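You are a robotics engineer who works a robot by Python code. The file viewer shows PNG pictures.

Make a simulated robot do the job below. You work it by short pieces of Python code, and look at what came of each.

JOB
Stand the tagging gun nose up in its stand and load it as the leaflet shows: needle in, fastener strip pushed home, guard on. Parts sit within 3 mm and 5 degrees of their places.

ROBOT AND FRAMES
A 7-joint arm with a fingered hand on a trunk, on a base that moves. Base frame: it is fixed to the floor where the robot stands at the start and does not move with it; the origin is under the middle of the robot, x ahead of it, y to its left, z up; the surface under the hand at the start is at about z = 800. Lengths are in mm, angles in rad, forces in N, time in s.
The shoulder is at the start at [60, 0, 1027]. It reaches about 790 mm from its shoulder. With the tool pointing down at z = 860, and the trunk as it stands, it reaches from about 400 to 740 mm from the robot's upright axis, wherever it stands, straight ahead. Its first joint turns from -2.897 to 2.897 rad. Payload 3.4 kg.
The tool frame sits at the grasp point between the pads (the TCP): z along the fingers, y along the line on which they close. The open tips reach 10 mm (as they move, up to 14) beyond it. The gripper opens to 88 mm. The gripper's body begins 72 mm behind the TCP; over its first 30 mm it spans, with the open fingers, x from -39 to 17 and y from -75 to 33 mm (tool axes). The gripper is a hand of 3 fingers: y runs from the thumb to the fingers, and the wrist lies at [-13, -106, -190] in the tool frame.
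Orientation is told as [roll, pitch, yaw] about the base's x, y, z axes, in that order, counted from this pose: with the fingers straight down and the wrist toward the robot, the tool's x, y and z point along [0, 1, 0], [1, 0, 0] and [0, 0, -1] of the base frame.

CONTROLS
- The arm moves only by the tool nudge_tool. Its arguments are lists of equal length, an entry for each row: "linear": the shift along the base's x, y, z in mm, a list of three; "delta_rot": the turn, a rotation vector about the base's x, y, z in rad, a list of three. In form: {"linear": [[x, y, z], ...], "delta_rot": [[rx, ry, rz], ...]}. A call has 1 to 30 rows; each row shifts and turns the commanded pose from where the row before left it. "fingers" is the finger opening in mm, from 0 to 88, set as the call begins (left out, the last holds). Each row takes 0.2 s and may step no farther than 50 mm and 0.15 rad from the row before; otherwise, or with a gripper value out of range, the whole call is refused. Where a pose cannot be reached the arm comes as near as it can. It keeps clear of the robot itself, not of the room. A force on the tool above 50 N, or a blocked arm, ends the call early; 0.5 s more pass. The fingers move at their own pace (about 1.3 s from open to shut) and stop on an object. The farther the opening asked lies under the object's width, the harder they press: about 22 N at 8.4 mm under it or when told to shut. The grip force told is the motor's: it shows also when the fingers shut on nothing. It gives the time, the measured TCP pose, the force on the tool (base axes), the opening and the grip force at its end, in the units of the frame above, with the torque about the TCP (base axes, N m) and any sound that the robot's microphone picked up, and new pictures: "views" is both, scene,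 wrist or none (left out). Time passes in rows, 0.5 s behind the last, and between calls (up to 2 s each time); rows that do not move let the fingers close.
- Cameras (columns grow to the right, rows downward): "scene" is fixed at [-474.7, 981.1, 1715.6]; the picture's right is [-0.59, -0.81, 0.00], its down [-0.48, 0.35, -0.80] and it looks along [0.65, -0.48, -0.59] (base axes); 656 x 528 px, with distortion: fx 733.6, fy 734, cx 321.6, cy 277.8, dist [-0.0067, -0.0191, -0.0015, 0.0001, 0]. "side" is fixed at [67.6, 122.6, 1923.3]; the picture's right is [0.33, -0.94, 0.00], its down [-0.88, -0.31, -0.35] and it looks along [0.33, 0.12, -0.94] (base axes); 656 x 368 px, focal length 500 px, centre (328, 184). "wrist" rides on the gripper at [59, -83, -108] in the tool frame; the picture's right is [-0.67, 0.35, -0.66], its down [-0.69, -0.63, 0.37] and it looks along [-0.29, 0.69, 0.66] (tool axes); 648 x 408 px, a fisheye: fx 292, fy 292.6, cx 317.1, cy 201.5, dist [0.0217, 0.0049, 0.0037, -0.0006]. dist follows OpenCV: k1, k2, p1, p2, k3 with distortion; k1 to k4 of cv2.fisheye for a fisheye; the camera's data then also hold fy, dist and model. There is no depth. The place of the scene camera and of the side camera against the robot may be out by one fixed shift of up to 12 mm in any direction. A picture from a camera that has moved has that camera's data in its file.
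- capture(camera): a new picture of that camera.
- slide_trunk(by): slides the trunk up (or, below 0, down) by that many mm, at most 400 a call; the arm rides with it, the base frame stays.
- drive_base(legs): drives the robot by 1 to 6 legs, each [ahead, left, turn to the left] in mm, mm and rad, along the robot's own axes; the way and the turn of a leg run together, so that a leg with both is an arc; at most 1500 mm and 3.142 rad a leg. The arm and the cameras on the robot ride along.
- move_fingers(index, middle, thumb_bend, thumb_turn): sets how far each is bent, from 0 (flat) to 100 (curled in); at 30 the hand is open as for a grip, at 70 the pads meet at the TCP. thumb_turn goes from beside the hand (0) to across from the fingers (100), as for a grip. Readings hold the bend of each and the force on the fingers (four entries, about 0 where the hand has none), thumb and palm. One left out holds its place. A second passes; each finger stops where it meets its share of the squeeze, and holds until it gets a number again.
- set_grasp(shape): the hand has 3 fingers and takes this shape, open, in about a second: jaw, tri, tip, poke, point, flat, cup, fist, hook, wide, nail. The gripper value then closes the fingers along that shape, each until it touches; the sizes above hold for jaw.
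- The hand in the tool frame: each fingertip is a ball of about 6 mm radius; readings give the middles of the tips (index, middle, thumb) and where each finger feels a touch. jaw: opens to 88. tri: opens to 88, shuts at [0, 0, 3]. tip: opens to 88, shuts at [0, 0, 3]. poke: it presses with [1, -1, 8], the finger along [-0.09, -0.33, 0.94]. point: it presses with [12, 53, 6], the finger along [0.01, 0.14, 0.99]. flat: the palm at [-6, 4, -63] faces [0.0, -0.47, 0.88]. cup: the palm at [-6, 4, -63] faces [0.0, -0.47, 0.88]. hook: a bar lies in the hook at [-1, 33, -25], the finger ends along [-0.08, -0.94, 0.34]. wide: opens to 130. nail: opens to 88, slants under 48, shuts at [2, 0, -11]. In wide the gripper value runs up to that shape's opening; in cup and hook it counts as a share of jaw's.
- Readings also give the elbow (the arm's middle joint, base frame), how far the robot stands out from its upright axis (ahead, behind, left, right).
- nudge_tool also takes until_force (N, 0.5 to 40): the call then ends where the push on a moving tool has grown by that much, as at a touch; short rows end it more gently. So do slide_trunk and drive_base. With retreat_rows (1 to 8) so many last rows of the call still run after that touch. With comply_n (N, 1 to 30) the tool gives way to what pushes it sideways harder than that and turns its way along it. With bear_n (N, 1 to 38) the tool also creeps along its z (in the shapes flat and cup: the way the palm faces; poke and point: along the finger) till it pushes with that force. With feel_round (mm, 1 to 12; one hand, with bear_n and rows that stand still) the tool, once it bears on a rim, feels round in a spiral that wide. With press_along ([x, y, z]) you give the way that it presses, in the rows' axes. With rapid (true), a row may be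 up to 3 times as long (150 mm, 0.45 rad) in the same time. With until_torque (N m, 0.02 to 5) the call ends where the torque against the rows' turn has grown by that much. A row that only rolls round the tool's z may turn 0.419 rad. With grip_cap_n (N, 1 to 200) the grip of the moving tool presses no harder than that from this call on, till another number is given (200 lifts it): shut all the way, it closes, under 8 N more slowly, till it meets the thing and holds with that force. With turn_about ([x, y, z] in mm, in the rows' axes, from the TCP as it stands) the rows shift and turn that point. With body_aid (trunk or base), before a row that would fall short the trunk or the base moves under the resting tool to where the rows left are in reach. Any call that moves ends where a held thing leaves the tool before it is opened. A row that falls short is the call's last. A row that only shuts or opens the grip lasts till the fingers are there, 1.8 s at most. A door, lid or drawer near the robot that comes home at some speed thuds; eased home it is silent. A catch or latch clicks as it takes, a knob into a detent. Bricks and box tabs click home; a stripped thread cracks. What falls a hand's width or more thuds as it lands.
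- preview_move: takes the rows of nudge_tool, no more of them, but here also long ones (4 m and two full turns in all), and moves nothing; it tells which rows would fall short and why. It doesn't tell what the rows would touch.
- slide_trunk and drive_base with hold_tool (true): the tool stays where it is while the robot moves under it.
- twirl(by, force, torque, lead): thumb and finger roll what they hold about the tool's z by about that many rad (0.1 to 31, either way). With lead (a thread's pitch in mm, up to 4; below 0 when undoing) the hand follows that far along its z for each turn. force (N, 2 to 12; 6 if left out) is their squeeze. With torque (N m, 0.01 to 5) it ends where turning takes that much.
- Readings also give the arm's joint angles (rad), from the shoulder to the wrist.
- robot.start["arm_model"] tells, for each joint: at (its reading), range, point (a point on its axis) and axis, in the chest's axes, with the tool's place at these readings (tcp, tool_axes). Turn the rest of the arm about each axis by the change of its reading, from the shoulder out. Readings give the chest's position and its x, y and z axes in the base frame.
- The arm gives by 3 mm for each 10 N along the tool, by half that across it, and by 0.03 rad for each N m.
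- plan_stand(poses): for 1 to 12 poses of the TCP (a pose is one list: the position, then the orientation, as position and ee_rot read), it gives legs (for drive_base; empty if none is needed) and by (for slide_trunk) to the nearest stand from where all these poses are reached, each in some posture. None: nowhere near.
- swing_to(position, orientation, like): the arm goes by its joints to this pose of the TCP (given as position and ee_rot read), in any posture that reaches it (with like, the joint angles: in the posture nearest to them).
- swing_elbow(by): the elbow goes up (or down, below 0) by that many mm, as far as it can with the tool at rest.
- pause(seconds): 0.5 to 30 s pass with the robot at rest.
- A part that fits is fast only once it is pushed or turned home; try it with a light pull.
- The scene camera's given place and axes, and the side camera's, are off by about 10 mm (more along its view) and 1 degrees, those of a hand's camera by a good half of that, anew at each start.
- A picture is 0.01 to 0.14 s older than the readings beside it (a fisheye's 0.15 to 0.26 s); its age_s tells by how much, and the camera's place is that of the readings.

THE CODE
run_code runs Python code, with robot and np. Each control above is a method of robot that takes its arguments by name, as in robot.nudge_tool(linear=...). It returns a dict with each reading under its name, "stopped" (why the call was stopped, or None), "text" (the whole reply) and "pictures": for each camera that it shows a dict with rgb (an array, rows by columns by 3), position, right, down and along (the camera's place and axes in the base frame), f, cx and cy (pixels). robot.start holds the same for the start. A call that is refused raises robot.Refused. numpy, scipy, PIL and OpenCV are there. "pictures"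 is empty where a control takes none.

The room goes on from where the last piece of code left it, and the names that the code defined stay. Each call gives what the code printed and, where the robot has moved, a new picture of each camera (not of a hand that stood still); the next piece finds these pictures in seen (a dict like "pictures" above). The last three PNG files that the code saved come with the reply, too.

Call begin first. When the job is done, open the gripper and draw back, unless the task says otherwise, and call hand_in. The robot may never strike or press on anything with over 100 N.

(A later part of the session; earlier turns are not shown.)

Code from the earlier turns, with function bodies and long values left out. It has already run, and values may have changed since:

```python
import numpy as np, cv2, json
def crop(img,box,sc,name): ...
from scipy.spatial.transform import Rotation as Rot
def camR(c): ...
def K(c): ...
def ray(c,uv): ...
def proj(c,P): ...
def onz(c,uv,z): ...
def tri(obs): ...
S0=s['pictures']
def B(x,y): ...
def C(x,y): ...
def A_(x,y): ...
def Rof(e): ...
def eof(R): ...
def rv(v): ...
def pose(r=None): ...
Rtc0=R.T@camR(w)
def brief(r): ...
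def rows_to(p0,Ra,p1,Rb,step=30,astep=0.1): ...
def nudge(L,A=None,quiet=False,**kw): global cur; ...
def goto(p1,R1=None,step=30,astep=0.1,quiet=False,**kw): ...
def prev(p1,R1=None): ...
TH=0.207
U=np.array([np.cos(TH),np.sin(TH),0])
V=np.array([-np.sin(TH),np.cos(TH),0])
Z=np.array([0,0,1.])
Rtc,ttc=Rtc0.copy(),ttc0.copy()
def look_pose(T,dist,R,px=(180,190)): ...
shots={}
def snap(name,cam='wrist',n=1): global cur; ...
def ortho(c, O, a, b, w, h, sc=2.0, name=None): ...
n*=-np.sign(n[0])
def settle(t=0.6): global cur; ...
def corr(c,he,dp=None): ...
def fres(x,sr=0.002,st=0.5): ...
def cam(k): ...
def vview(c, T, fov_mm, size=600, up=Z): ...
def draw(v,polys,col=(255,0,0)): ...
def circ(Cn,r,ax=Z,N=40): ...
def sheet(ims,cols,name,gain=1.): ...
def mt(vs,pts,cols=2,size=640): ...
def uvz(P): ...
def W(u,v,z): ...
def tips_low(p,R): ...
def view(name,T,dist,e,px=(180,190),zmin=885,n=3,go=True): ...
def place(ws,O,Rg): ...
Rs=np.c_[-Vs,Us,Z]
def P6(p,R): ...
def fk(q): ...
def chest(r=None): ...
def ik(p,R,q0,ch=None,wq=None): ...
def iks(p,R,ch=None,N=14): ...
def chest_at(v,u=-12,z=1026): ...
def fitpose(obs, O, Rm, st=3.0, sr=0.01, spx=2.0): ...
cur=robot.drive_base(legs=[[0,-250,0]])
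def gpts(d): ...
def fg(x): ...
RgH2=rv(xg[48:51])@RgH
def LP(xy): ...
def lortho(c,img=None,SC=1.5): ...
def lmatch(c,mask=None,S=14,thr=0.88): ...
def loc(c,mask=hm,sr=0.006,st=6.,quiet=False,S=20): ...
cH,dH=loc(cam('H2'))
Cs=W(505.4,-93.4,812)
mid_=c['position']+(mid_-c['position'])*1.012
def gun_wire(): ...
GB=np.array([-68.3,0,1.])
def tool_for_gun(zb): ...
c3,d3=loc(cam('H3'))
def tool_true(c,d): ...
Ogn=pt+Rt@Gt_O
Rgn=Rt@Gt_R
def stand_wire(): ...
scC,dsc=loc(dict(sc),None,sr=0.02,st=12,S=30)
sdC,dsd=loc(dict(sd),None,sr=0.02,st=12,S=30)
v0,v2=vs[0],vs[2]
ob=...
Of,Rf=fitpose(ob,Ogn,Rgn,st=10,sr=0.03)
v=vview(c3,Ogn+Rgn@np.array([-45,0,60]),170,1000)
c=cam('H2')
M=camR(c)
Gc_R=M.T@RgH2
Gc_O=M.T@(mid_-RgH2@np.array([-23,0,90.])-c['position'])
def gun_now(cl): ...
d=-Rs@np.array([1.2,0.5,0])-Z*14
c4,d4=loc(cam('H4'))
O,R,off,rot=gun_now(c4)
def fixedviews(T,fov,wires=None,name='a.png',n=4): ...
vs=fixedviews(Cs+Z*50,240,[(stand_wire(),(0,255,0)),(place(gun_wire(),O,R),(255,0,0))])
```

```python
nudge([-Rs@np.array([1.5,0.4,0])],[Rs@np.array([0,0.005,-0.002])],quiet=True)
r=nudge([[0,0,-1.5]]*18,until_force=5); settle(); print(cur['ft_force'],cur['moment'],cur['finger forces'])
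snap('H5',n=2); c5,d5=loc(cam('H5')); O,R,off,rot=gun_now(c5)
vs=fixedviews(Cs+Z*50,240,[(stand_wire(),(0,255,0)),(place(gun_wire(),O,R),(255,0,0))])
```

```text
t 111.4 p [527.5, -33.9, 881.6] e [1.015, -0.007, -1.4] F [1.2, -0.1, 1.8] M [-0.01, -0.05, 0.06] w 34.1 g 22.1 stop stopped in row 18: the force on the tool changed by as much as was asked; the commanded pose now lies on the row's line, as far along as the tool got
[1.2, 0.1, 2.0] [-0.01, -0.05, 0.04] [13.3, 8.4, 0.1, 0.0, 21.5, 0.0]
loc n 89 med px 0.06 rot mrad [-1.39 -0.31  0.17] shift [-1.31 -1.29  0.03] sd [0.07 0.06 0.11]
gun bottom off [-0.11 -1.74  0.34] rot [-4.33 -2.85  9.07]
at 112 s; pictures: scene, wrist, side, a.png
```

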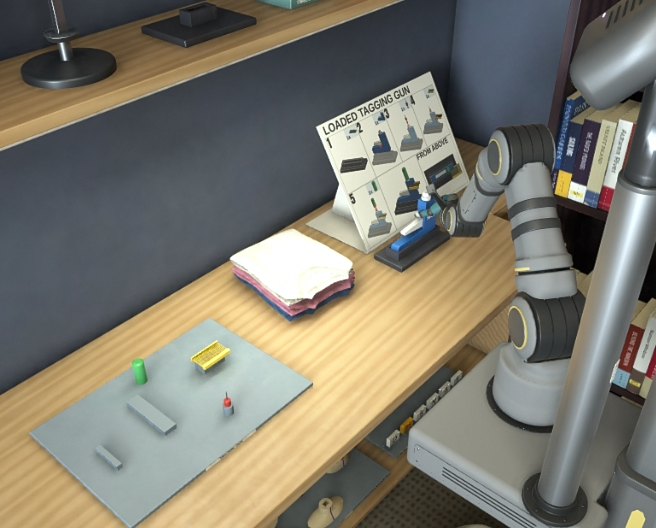

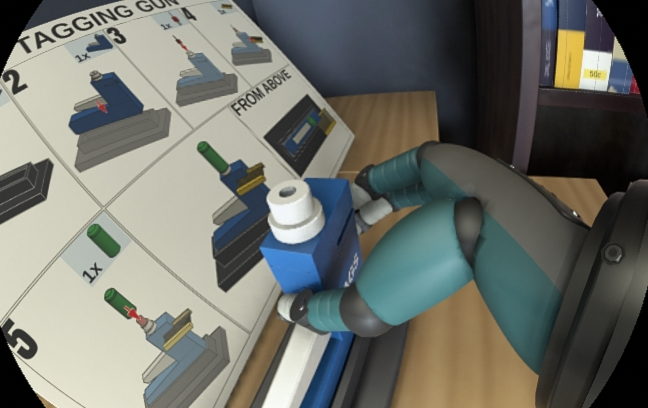

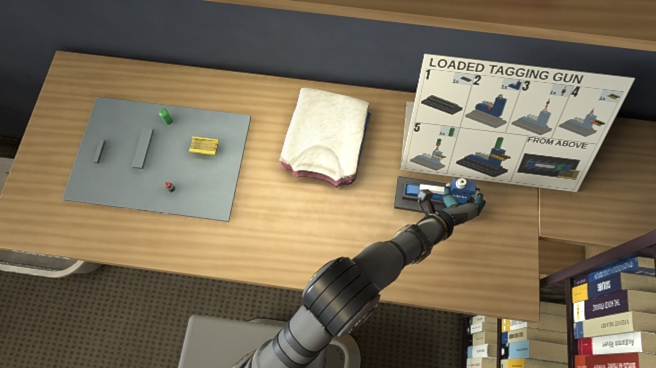

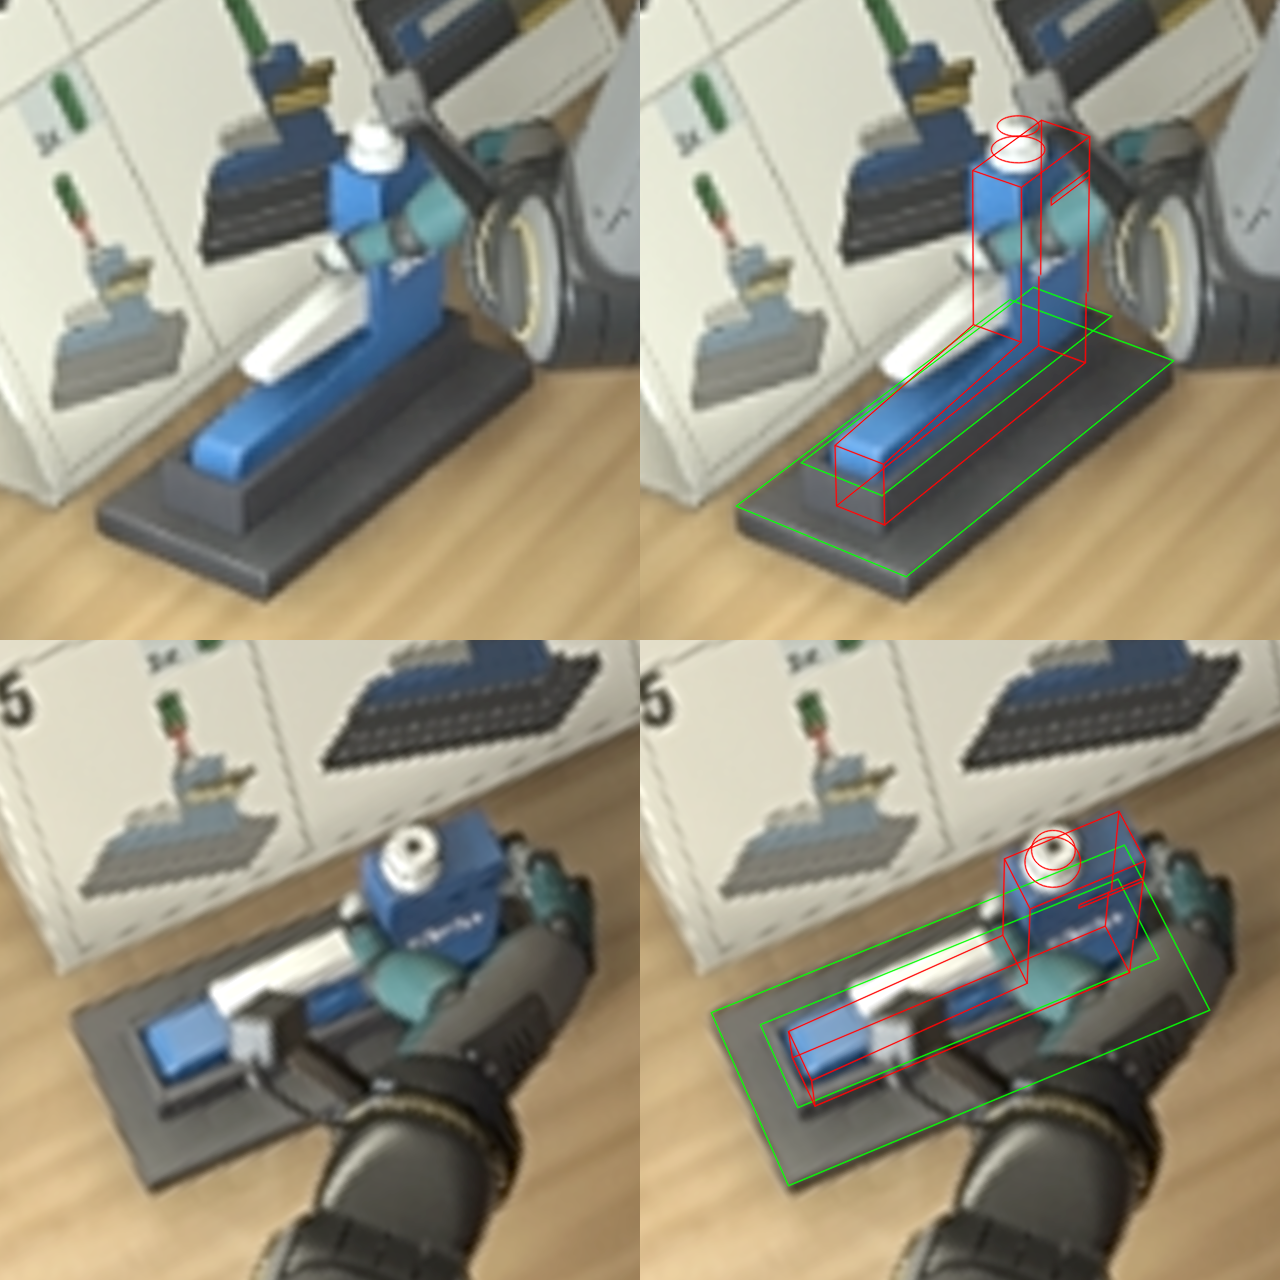

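```python
r=nudge([[0,0,-0.5]]*8,until_force=6); settle(); print(cur['ft_force'],cur['position'])
snap('H6',n=2); c6,d6=loc(cam('H6')); gun_now(c6)
nudge([[0,0,0.5]]*2)
nudge([[0,0,0]]*3,fingers=46); nudge([[0,0,0]]*4,fingers=74)
p,R=pose(); goto(p-R[:,2]*40,step=8,until_force=4); p,R=pose(); goto(p-R[:,2]*30+Z*40,step=12); settle()
snap('S1',n=3); c7,d7=loc(cam('S1'))
Ogs=Cs-Rs@GB
v=vview(c7,Ogs+Rs@np.array([-45,0,60]),190,1000); draw(v,place(gun_wire(),Ogs,Rs)); draw(v,stand_wire(),(0,255,0)); sheet([v],1,'a.png',1.3)
```

```text
t 114.4 p [527.8, -33.9, 881.6] e [1.019, -0.009, -1.401] F [0.2, 1.4, 3.3] M [0.03, 0.04, 0.03] w 34.5 g 22.1 stop stopped in row 8: the force on the tool changed by as much as was asked; the commanded pose now lies on the row's line, as far along as the tool got
[0.9, -0.7, 3.1] [527.7, -33.7, 881.6]
loc n 87 med px 0.06 rot mrad [-0.59  0.88  0.3 ] shift [-2.16 -0.77 -0.14] sd [0.07 0.06 0.11]
gun bottom off [-0.05 -1.1   0.24] rot [ 1.21 -4.48  7.91]
t 115.7 p [527.9, -33.8, 881.8] e [1.018, -0.008, -1.403] F [-0.3, -0.1, 1.5] M [0.05, 0.01, -0.01] w 34.5 g 22.3 stop None
t 117.2 p [526.8, -35.7, 882.5] e [1.018, -0.01, -1.402] F [-0.3, 0.8, 0.1] M [-0.03, 0.02, -0.01] w 47.8 g 0.0 stop None
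t 118.6 p [526.7, -36.0, 882.5] e [1.017, -0.008, -1.404] F [-0.4, -0.1, 0.0] M [0.04, -0.03, -0.03] w 72.6 g 0.1 stop None
t 120.7 p [492.5, -39.7, 903.6] e [1.017, -0.008, -1.404] F [-0.4, 0.0, 0.6] M [0.01, 0.01, 0.02] w 72.6 g 0.1 stop None
t 122.3 p [465.5, -44.0, 961.5] e [1.017, -0.008, -1.404] F [-0.3, 1.0, -0.2] M [0.01, 0.0, -0.02] w 72.6 g 0.0 stop None
loc n 111 med px 0.06 rot mrad [-0.22  0.13  0.54] shift [-1.17 -1.09  0.16] sd [0.1  0.11 0.18]
at 123 s; pictures: scene, wrist, side, a.png
```

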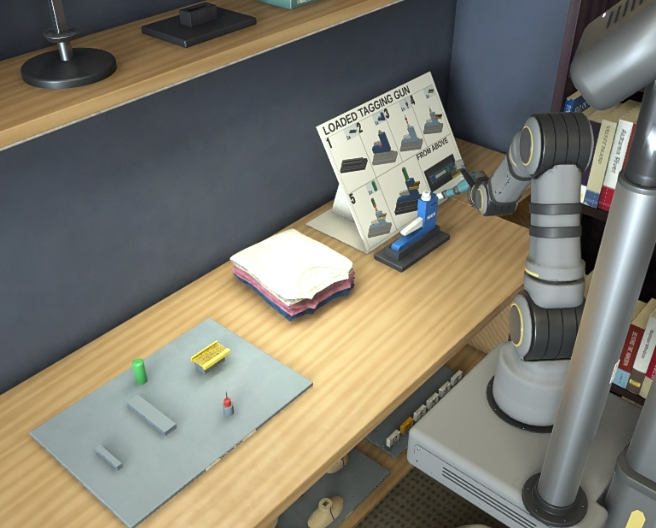

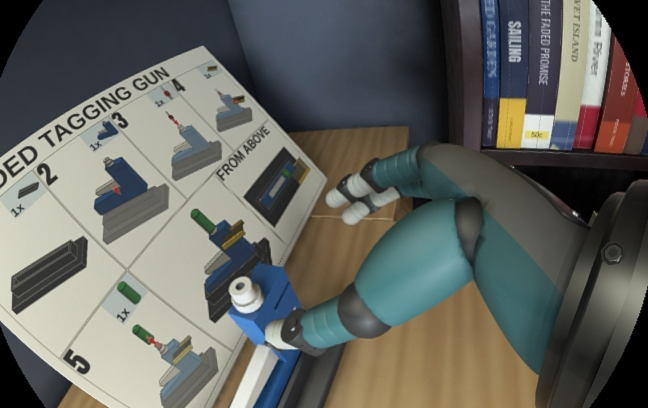

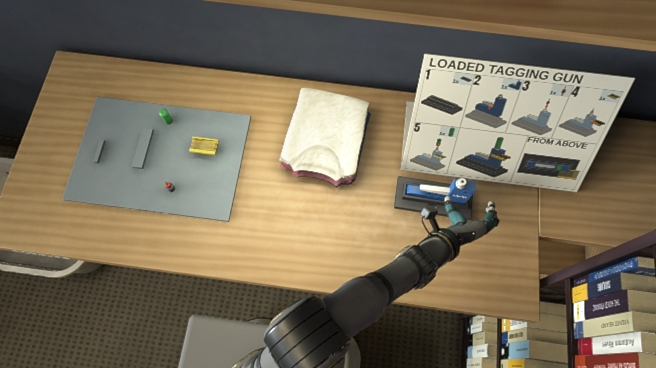

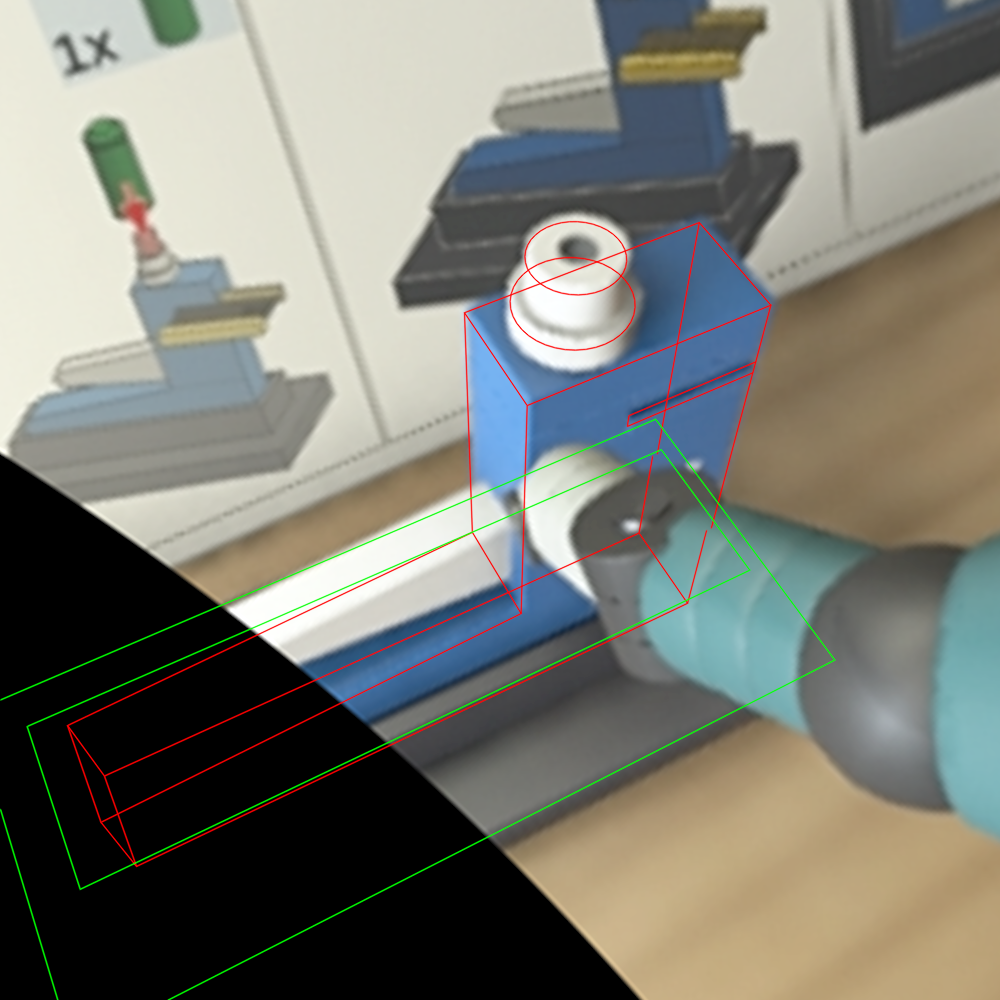

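```python
print(tri([(cH,(484,111)),(c3,(537,126)),(c7,(483,149)),(c5,(538,91))]))
P,e=tri([(cH,(484,111)),(c3,(537,126)),(c7,(483,149)),(c5,(538,91))]); print(uvz(P))
for uv in [(466,80),(452,5),(473,150),(620,113)]:
    d=ray(cH,uv); t=(P@V-cH['position']@V)/(d@V); print(uvz(cH['position']+d*t))
print(uvz(onz(sdC,(571,275),P[2])),uvz(onz(sdC,(656,240),1100)))
```

```text
(array([ 403.42, -303.28,  883.32]), [1.03, 2.4, 1.51, 0.18])
[ 332.48 -379.72  883.32]
[ 367.4  -379.72  947.83]
[ 378.87 -379.72 1085.88]
[ 355.77 -379.72  798.7 ]
[  33.97 -379.72  887.3 ]
[ 344.99 -374.92  883.32] [ 371.77 -419.73 1100.  ]
at 123 s; pictures: none, as the robot has not moved
```

```python
Tslot=Ogs+Rs@np.array([0,-5,86.]); print(uvz(Tslot))
def cam_pose(campos,T,px,xhint):
    # tool pose so that the camera at campos sees T at pixel px, tool x nearest xhint
    c=dict(S0['wrist']); c['right'],c['down'],c['along']=Rtc.T; dt=ray(c,px); dw=np.array(T)-campos; dw/=np.linalg.norm(dw)
    R=Rot.align_vectors([dw,xhint],[dt,[1,0,0]],weights=[1e4,1])[0].as_matrix(); return campos-R@ttc,R
HP=np.array([[5,56,8],[-9,56,8],[0,-57,8],[5,62,-20],[-9,62,-20],[0,-57,-20],[0,40,-70],[0,-60,-60],[59,-83,-108],[-13,-106,-190]],float)
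def clear(p,R):
    P=p+HP@R.T; G=(P-Ogs)@Rs; d=np.linalg.norm(np.maximum(0,np.maximum([-136,-11,0]-G,G-[0,11,120])),axis=1)
    return 'gun %.0f leaflet %.0f zmin %.0f wrist %s'%(d.min(),((P-LP([0,0]))@n).min(),P[:,2].min(),uvz(P[-1]))
VP=[]
for cp_,px,xh in [(W(400,-235,990),(130,110),Z+V*0.5),(W(400,-235,990),(130,110),V+Z*0.3-U*.3),(W(410,-250,1000),(200,60),V+Z*.5),(W(400,-130,1010),(150,130),V+Z*.6),(W(420,-20,1040),(170,170),U+Z*.5+V*.4),(W(480,-120,1100),(170,170),V+U*.4)]:
    p1,R1=cam_pose(cp_,Tslot,px,xh); q,e,el=ik(p1,R1,np.array(cur['joint angles'])); print(uvz(p1),eof(R1),clear(p1,R1),q,round(e,1),uvz(el)); VP.append((p1,R1))
```

```text
[ 498.42 -161.53  897.  ]
[ 451.62 -258.42  854.01] [ 0.49  0.2  -0.21] gun 111 leaflet 63 zmin 832 wrist [ 345.02 -322.41 1033.03] [ 1.17  1.48  0.95  0.24 -0.34  1.29 -0.44] 28.1 [ 177.18  -18.29 1029.31]
[ 509.25 -276.85  900.45] [ 0.09 -0.24  0.27] gun 117 leaflet 45 zmin 879 wrist [ 364.08 -316.05 1058.23] [ 1.02  1.39 -0.11  0.24 -2.16 -1.18  1.87] 32.1 [ 184.97  -13.45 1039.24]
[ 456.33 -263.87  860.84] [0.37 0.28 0.24] gun 93 leaflet 59 zmin 835 wrist [ 404.77 -346.91 1055.65] [ 1.11  1.44  0.88  0.24 -0.39  1.44 -0.8 ] 70.6 [ 190.09  -10.26 1039.88]
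[ 439.11 -241.37  921.84] [-0.09 -0.15 -0.42] gun 110 leaflet 121 zmin 905 wrist [ 333.06 -160.57 1094.26] [ 1.26  0.68  0.48  1.46 -0.34  0.29 -0.11] 0.0 [ 122.14   38.46 1210.34]
[ 392.7  -130.11  946.  ] [ 0.21 -0.24 -1.29] gun 95 leaflet 206 zmin 925 wrist [ 330.51   12.25 1098.88] [-0.5   0.56 -1.29  2.08 -0.25  0.16  1.25] 0.0 [ 193.28  253.09 1242.66]
[ 476.27 -220.91  992.72] [-0.31  0.35 -0.33] gun 89 leaflet 113 zmin 965 wrist [ 469.02 -162.96 1202.71] [ 0.74  1.14  0.06  0.24 -0.24  1.39 -0.34] 11.1 [ 236.99   44.69 1105.22]
at 123 s; pictures: none, as the robot has not moved
```

```python
LC={'S1':c7}
def shoot(name,n=3):
    settle(); snap(name,n=n); LC[name],d=loc(cam(name)); return LC[name]
p,R=pose(); goto(p-U*30+Z*20,quiet=True)
for nm,i in [('S2',4),('S3',3)]:
    p1,R1=VP[i]; r=prev(p1,R1)
    if r['text'].startswith('every'):
        goto(p1,R1,step=15,astep=0.08); shoot(nm); print(cur['joint angles'])
goto(W(430,-40,1010),Rof([0,0,TH-0.3]),step=20)
cur=robot.drive_base(legs=[[0,-150,0]]); brief(cur); print(uvz(np.array(cur['chest position'])),cur['joint angles'])
VP2=[]
for cp_,px,xh in [(W(420,-250,1020),(130,110),V-U*1.5),(W(430,-260,1030),(170,80),V-U*2),(W(400,-225,1000),(130,110),V+Z*0.3-U*.6),(W(440,-270,1040),(200,60),V-U*3),(W(480,-120,1100),(170,170),V+U*.4)]:
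    p1,R1=cam_pose(cp_,Tslot,px,xh); q,e,el=ik(p1,R1,np.array(cur['joint angles'])); print(uvz(p1),eof(R1),clear(p1,R1),q,round(e,1),uvz(el)); VP2.append((p1,R1))
```

```text
every row is in reach
fingertips at the last pose, as now bent (base frame): [[429.0, -87.0, 955.0], [416.0, -91.0, 953.0], [401.0, -8.0, 935.0]]
t 126.4 p [409.1, -46.0, 946.8] e [0.208, -0.238, -1.297] F [-0.4, -0.1, 0.0] M [0.04, -0.02, -0.01] w 72.6 g 0.0 stop None
loc n 41 med px 0.05 rot mrad [-0.75  2.37  0.36] shift [-0.07  0.09  0.37] sd [0.28 0.18 0.37]
[0.026, 0.25, -0.637, 2.066, 1.876, -0.407, -1.094]
every row is in reach
fingertips at the last pose, as now bent (base frame): [[521.0, -161.0, 922.0], [515.0, -174.0, 925.0], [441.0, -131.0, 912.0]]
t 129.8 p [481.4, -147.2, 919.9] e [-0.088, -0.151, -0.417] F [-0.1, 0.3, -0.1] M [-0.04, 0.01, 0.03] w 72.6 g 0.0 stop None
loc n 45 med px 0.02 rot mrad [-0.67 -1.49  0.42] shift [-1.47  0.41 -0.2 ] sd [0.23 0.27 0.26]
[1.445, 0.782, 0.773, 1.443, 2.286, -0.367, -2.896]
t 133.2 p [427.6, 47.9, 1011.0] e [-0.004, -0.001, -0.089] F [0.5, 0.4, 0.1] M [0.0, 0.02, -0.01] w 72.6 g 0.1 stop None
t 134.8 p [459.2, -101.9, 1009.5] e [-0.001, 0.0, -0.093] F [-0.6, 0.2, -0.1] M [-0.01, -0.01, -0.01] w 72.6 g 0.1 stop None
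[ -13.06   59.45 1025.5 ] [1.932, 0.777, 1.672, 1.843, 2.197, -0.819, -2.868]
[ 554.48 -252.44  959.88] [-0.34 -0.23  0.93] gun 101 leaflet 46 zmin 940 wrist [ 411.57 -309.98 1114.06] [ 1.16  0.91  0.69  1.08  0.41  0.9  -1.81] 0.0 [ 156.41 -136.3  1164.01]
[ 554.2  -260.29  950.75] [-0.33 -0.04  1.02] gun 96 leaflet 38 zmin 941 wrist [ 440.61 -307.72 1130.62] [ 0.99  0.96  0.54  0.87  0.27  1.07 -1.75] 0.0 [ 188.4  -123.99 1151.35]
[ 515.79 -273.94  923.16] [-0.1  -0.25  0.39] gun 113 leaflet 53 zmin 901 wrist [ 366.71 -294.87 1080.78] [ 1.7   1.26  1.46  1.75  1.57 -0.47 -3.  ] 68.9 [  49.56 -192.46 1102.54]
[ 556.73 -266.51  950.18] [-0.34  0.1   1.12] gun 91 leaflet 35 zmin 935 wrist [ 463.85 -304.87 1143.59] [ 0.86  1.05  0.43  0.62  0.2   1.24 -1.77] 0.0 [ 215.88 -114.86 1128.38]
[ 476.27 -220.91  992.72] [-0.31  0.35 -0.33] gun 89 leaflet 113 zmin 965 wrist [ 469.02 -162.96 1202.71] [ 1.18  0.94  1.33  1.22  1.87 -1.45 -2.76] 0.0 [ 160.03 -127.14 1173.43]
at 135 s; pictures: scene, wrist, side
```

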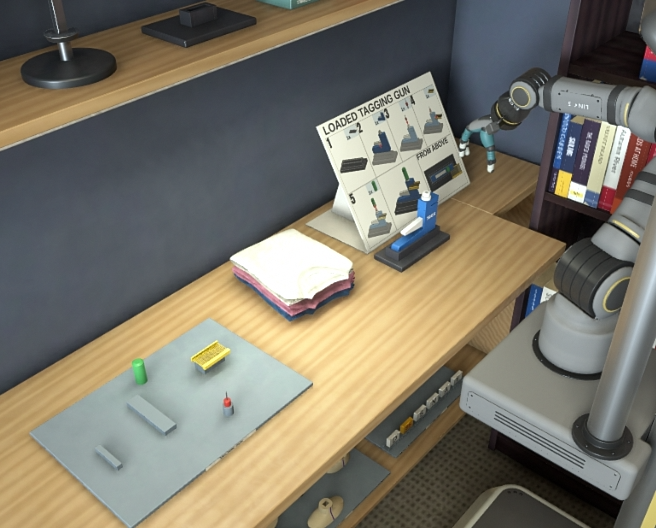

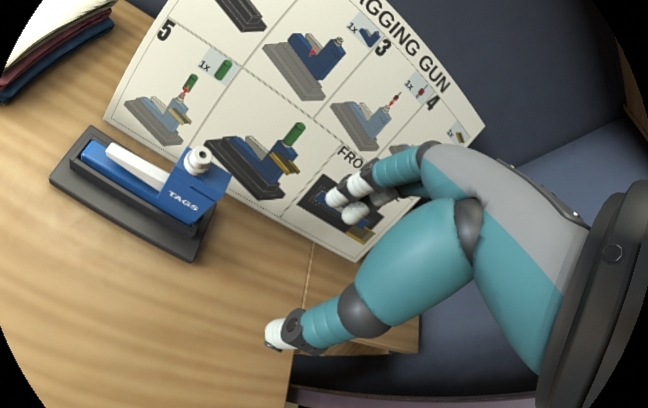

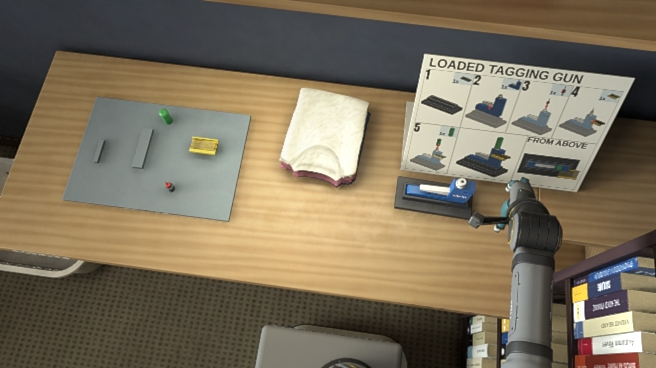

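```python
shoot('S4')
def reposture(p1,R1,q0):
    global cur
    q,e,el=ik(p1,R1,np.array(q0,float)); print('target q',q,round(e,2),'elbow',uvz(el))
    cur=robot.swing_to(position=list(map(float,p1)),orientation=list(map(float,eof(R1))),like=list(map(float,q))); brief(cur); print(cur['joint angles'],uvz(np.array(cur['elbow'])))
goto(W(400,40,1040),Rof([0,0,TH]),step=20); print(cur['joint angles'])
reposture(W(400,40,1040),Rof([0,0,TH]),[0,0,0,1.8,0,0.9,0])
p1,R1=cam_pose(W(405,-235,1020),Tslot,(125,110),V-U*1.5); q,e,el=ik(p1,R1,np.array(cur['joint angles'])); print(uvz(p1),eof(R1),clear(p1,R1),q,round(e,1),uvz(el))
prev(p1+Z*50-U*30,R1)
```

```text
loc n 70 med px 0.03 rot mrad [0.28 0.2  1.38] shift [-1.43  0.89 -0.15] sd [0.17 0.32 0.26]
t 138.4 p [381.8, 119.7, 1039.7] e [-0.005, 0.002, 0.207] F [-0.4, 0.2, -1.1] M [0.01, -0.04, -0.02] w 72.6 g 0.0 stop None
[2.005, 0.73, 2.25, 2.21, 2.246, -0.901, -2.548]
target q [ 0.01 -0.37 -0.1   2.21  0.05  0.65 -0.14] 0.0 elbow [ -12.72   56.23 1281.79]
t 144.4 p [382.7, 122.8, 1039.5] e [0.003, -0.002, 0.205] F [0.1, -0.5, -0.3] M [-0.01, -0.02, -0.03] w 72.6 g 0.1 stop None
[0.019, -0.363, -0.093, 2.211, 0.059, 0.651, -0.147] [ -15.87   59.23 1282.1 ]
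[ 543.01 -252.75  971.6 ] [-0.45 -0.25  0.87] gun 102 leaflet 62 zmin 950 wrist [ 383.91 -287.68 1116.41] [ 0.72  0.66 -0.12  1.34  1.22  0.95 -2.23] 0.0 [ 184.81  -66.24 1211.66]
every row is in reach
fingertips at the last pose, as now bent (base frame): [[580.0, -109.0, 1027.0], [588.0, -118.0, 1034.0], [529.0, -176.0, 1010.0]]
at 144 s; pictures: scene, wrist, side
```

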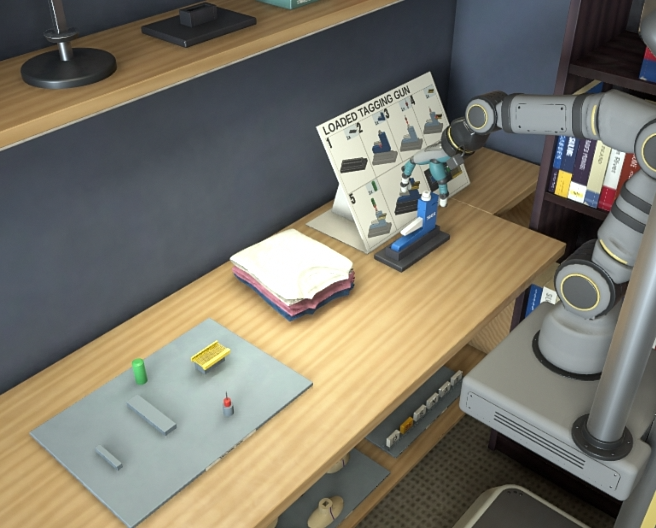

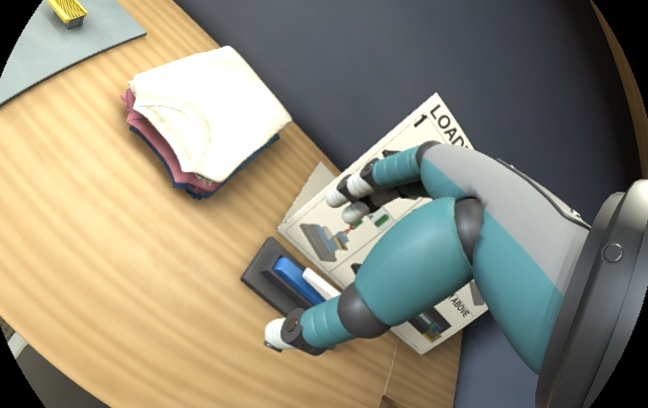

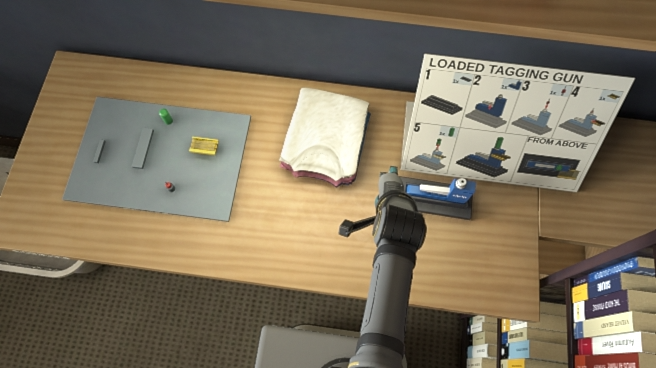

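```python
p1,R1=cam_pose(W(412,-222,1015),Tslot,(125,110),V-U*1.7); print(uvz(p1),clear(p1,R1))
goto(p1+Z*60+V*60-U*20,R1,step=15,astep=0.07); print(cur['joint angles'],uvz(np.array(cur['elbow'])))
goto(p1,R1,step=10,until_force=4); c=shoot('S5',n=5); print(cur['joint angles'],uvz(np.array(cur['elbow'])))
v=vview(c,Tslot+Z*8,70,640); o=ortho(c,Ogs+Rs@np.array([0,-20,106.]),Rs[:,1],-Z,40,40,16)
sheet([v,o],2,'a.png',1.6)
```

```text
[ 550.68 -241.23  969.14] gun 99 leaflet 54 zmin 950 wrist [ 390.85 -267.52 1114.98]
t 148.6 p [558.6, -69.6, 1028.3] e [-0.517, -0.209, 0.9] F [-0.5, 0.2, 0.4] M [0.01, 0.01, 0.01] w 72.6 g 0.1 stop None
[0.115, 0.435, -0.728, 1.611, 1.393, 0.993, -2.258] [ 177.5    19.54 1253.5 ]
t 152.8 p [586.6, -123.7, 969.4] e [-0.519, -0.209, 0.9] F [-0.3, 0.4, 0.1] M [0.01, -0.02, 0.03] w 72.6 g 0.1 stop None
loc n 56 med px 0.06 rot mrad [-1.65 -0.34  2.1 ] shift [-0.79  0.24  0.23] sd [0.07 0.12 0.16]
[0.298, 0.712, -0.684, 1.415, 1.555, 1.087, -2.365] [ 225.61  -18.05 1207.4 ]
at 153 s; pictures: scene, wrist, side, a.png
```

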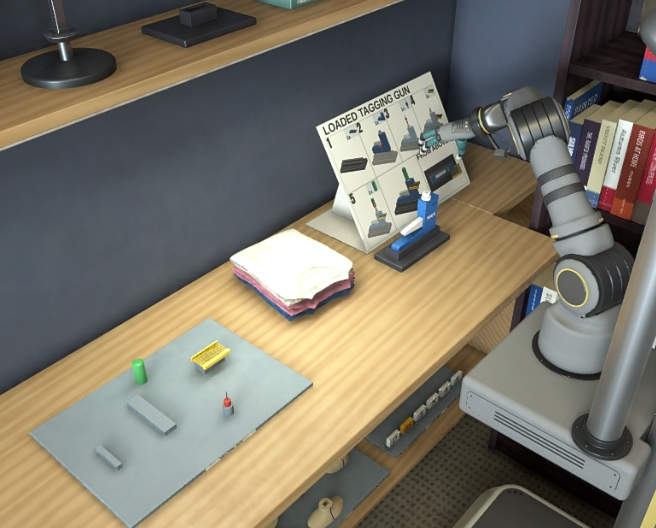

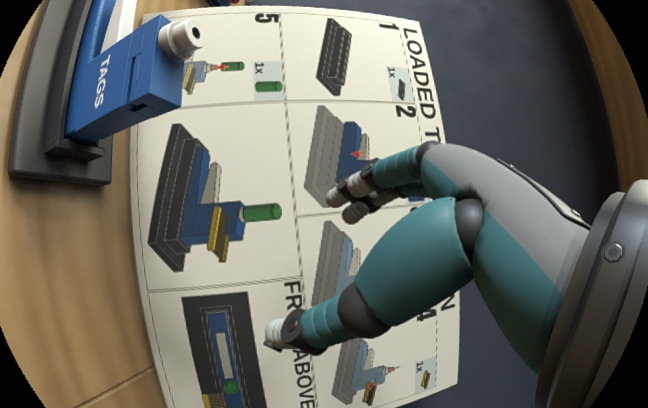

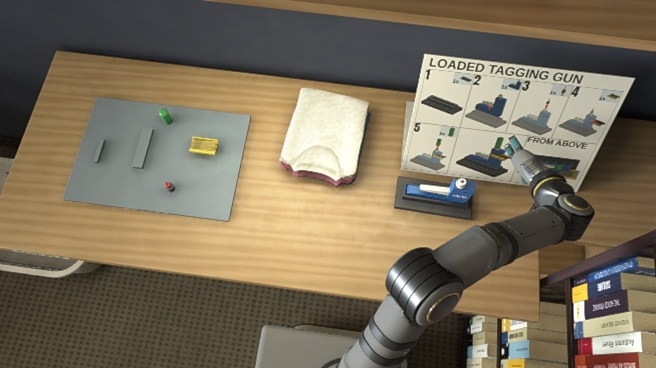

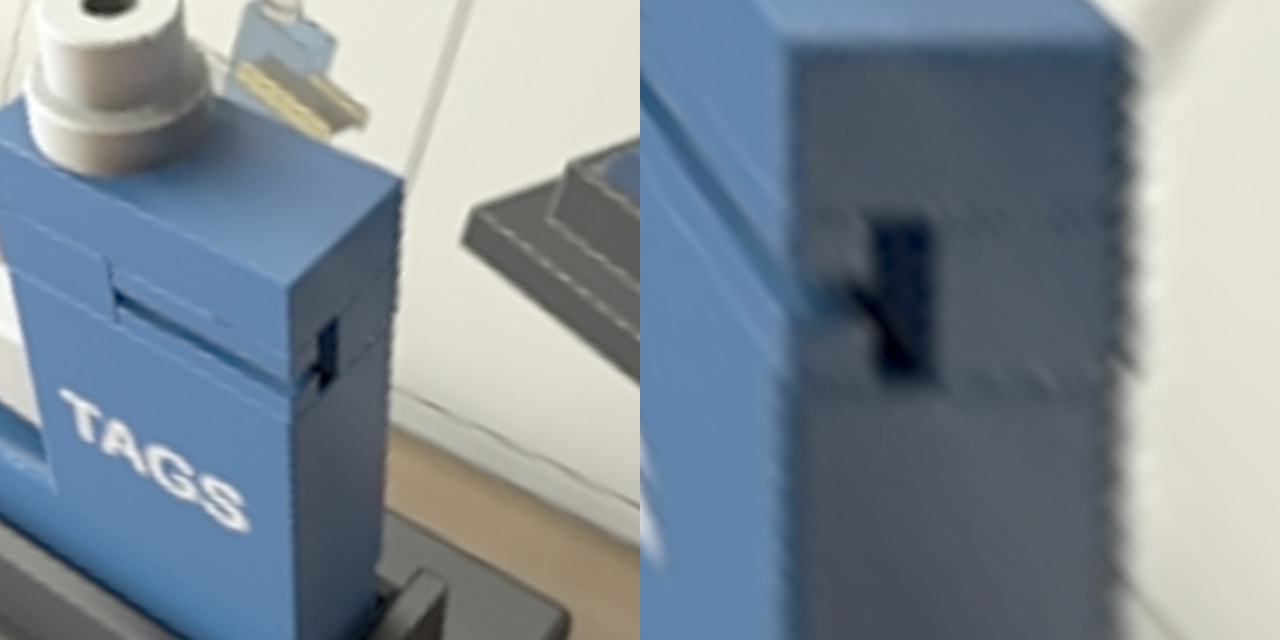

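```python
goto(p1+Z*60+V*60-U*20,R1,step=15,quiet=True); goto(W(400,40,1040),Rof([0,0,TH]),step=20,astep=0.08); print(cur['joint angles'])
Tn=Ogs+Rs@np.array([-23,-3,98.])
NV=[vview(LC[k],Tn,80,640) for k in ['S2','S3','S4','S5','S1']]
sheet(NV[:4],2,'a.png',1.3); sheet(NV[4:],1,'b.png',1.3)
```

```text
t 158.9 p [382.2, 118.9, 1041.0] e [0.001, -0.003, 0.203] F [0.5, 0.0, 0.8] M [-0.02, -0.01, 0.0] w 72.6 g 0.0 stop None
[0.009, -0.374, -0.11, 2.215, 0.051, 0.654, -0.148]
at 159 s; pictures: scene, wrist, side, a.png, b.png
```

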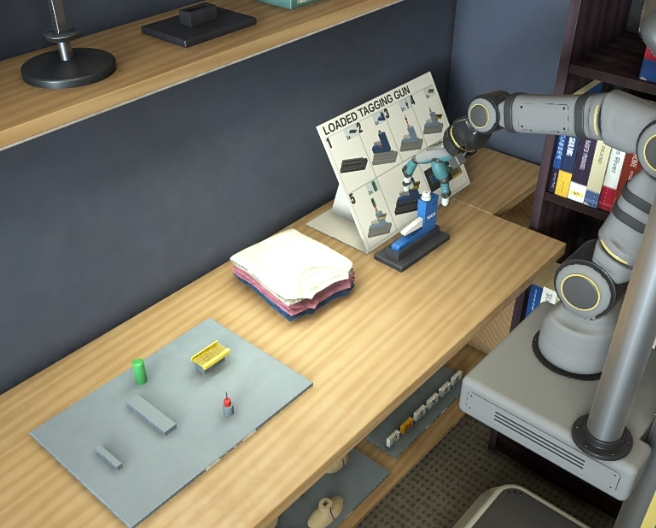

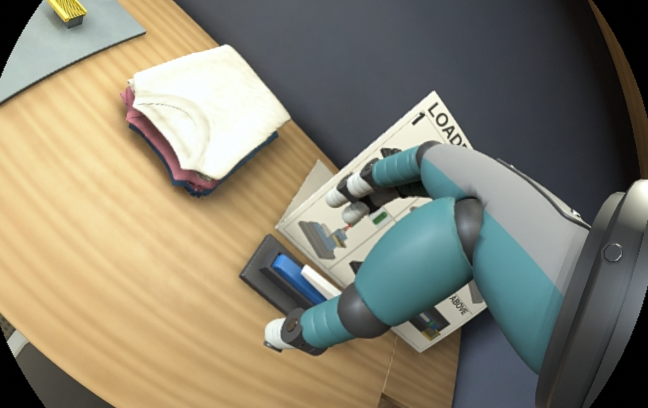

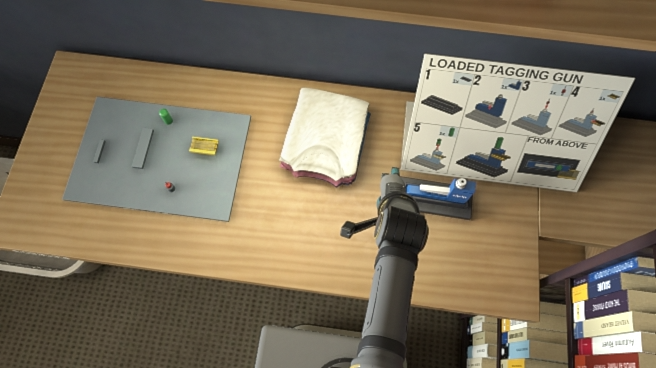

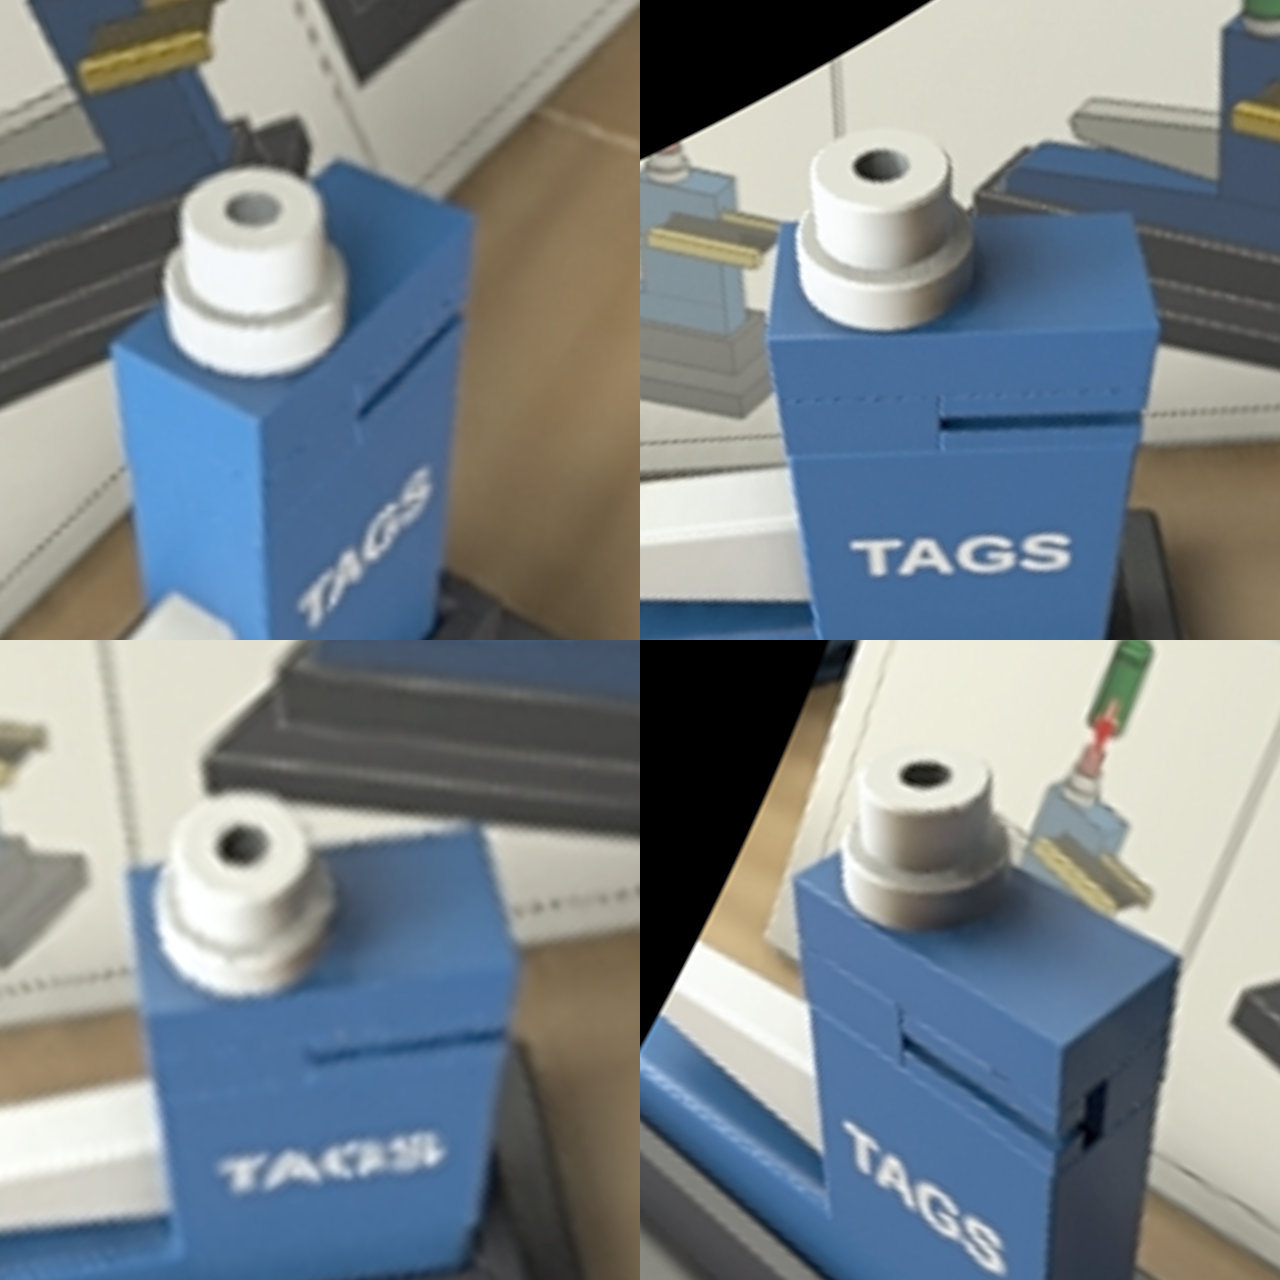

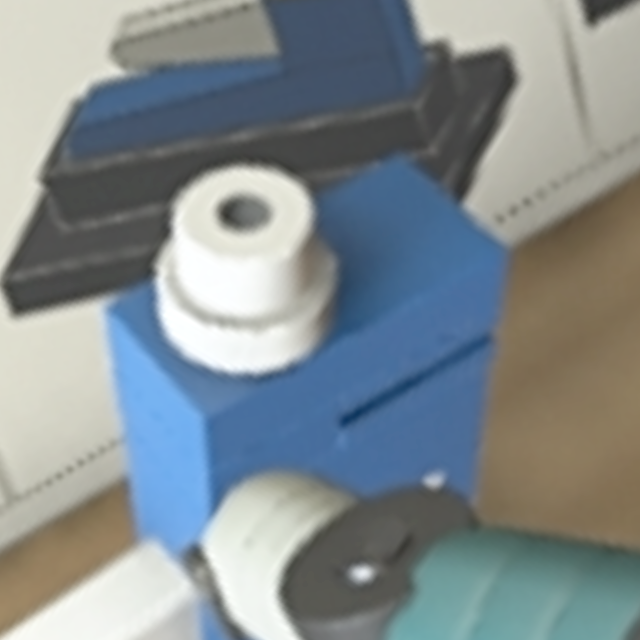

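```python
NP={'hole':[(251,209),(881,166),(241,846),(925,774),(245,213+1280)],'FT':[(473,212),(1159,325),(516,964),(1059,1046),(510,247+1280)],'FTl':[(334,158),(1132,213),(479,821),(1181,959),(401,154+1280)],'FU':[(259,419),(768,341),(145,1012),(794,877),(207,416+1280)],'FUl':[(112,345),(779,222),(128,870),(107,307+1280)],'s1e':[(357,392),(940,397),(901,1003)],'s2e':[(359,440),(941,448),(905,1064)]}
NPs={}
for k,pts in NP.items():
    P,e=mt(NV,pts); NPs[k]=P; print(k,Rs.T@(P-Ogs),e)
Hole=NPs['hole']; print(uvz(Hole))
cur=robot.drive_base(legs=[[0,330,0]]); brief(cur); print(uvz(np.array(cur['chest position'])))
N0=W(441,524,830)
view('N1',N0,170,[0,0.0,TH-0.3],px=(200,190),zmin=890)
view('N2',N0,170,[0,-0.45,TH+0.35],px=(150,200),zmin=880)
view('N3',N0,170,[-0.5,-0.2,TH-0.5],px=(190,200),zmin=885)
NN=[vview(cam(k),N0,70,640) for k in ['N1','N2','N3'] if k in shots]; sheet(NN,2,'a.png')
```

```text
hole [-31.79  -0.04 119.69] [2.22, 0.94, 0.74, 1.86, 2.85]
FT [ -0.08 -11.2  104.03] [3.28, 0.69, 1.49, 1.03, 3.33]
FTl [  0.11  11.1  103.18] [1.79, 1.46, 3.44, 1.62, 3.2]
FU [-45.31 -10.89 103.49] [1.57, 3.77, 1.35, 2.4, 3.46]
FUl [-45.6   10.49 103.48] [2.38, 2.8, 2.8, 3.29]
s1e [-26.12 -10.79  92.94] [3.29, 3.85, 5.92]
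s2e [-25.65 -10.94  83.35] [0.99, 2.71, 2.79]
[ 504.31 -129.89  930.69]
t 161.3 p [314.7, 439.3, 1041.8] e [0.0, -0.003, 0.196] F [0.1, 0.5, 0.2] M [-0.03, -0.01, 0.03] w 72.6 g 0.0 stop None
[ -12.5   391.53 1026.2 ]
N1 dist 210 [395.13 471.64 901.11] every row is in reach
N2 dist 225 [424.35 426.15 914.03] would fall short: row 2, 3 (row 2: joint 4 at its end (1 is at the shoulder); short by 16.0 mm and 0.244 rad; the last pose is in reach with the trunk
would fall short: row 2, 3 (row 2: joint 4 at its end (1 is at the shoulder); short by 16.0 mm and 0.244 rad; the last pose is in reach with the trunk moved by -100.0 mm; with body_aid the robot looks for a place from which the rows are in reach)
fingertips at the last pose, as now bent (base frame): [[359.0, 532.0, 928.0], [366.0, 520.0, 929.0], [296.0, 486.0, 892.0]]
N3 dist 185 [406.71 509.13 904.95] every row is in reach
at 166 s; pictures: scene, wrist, side, a.png
```

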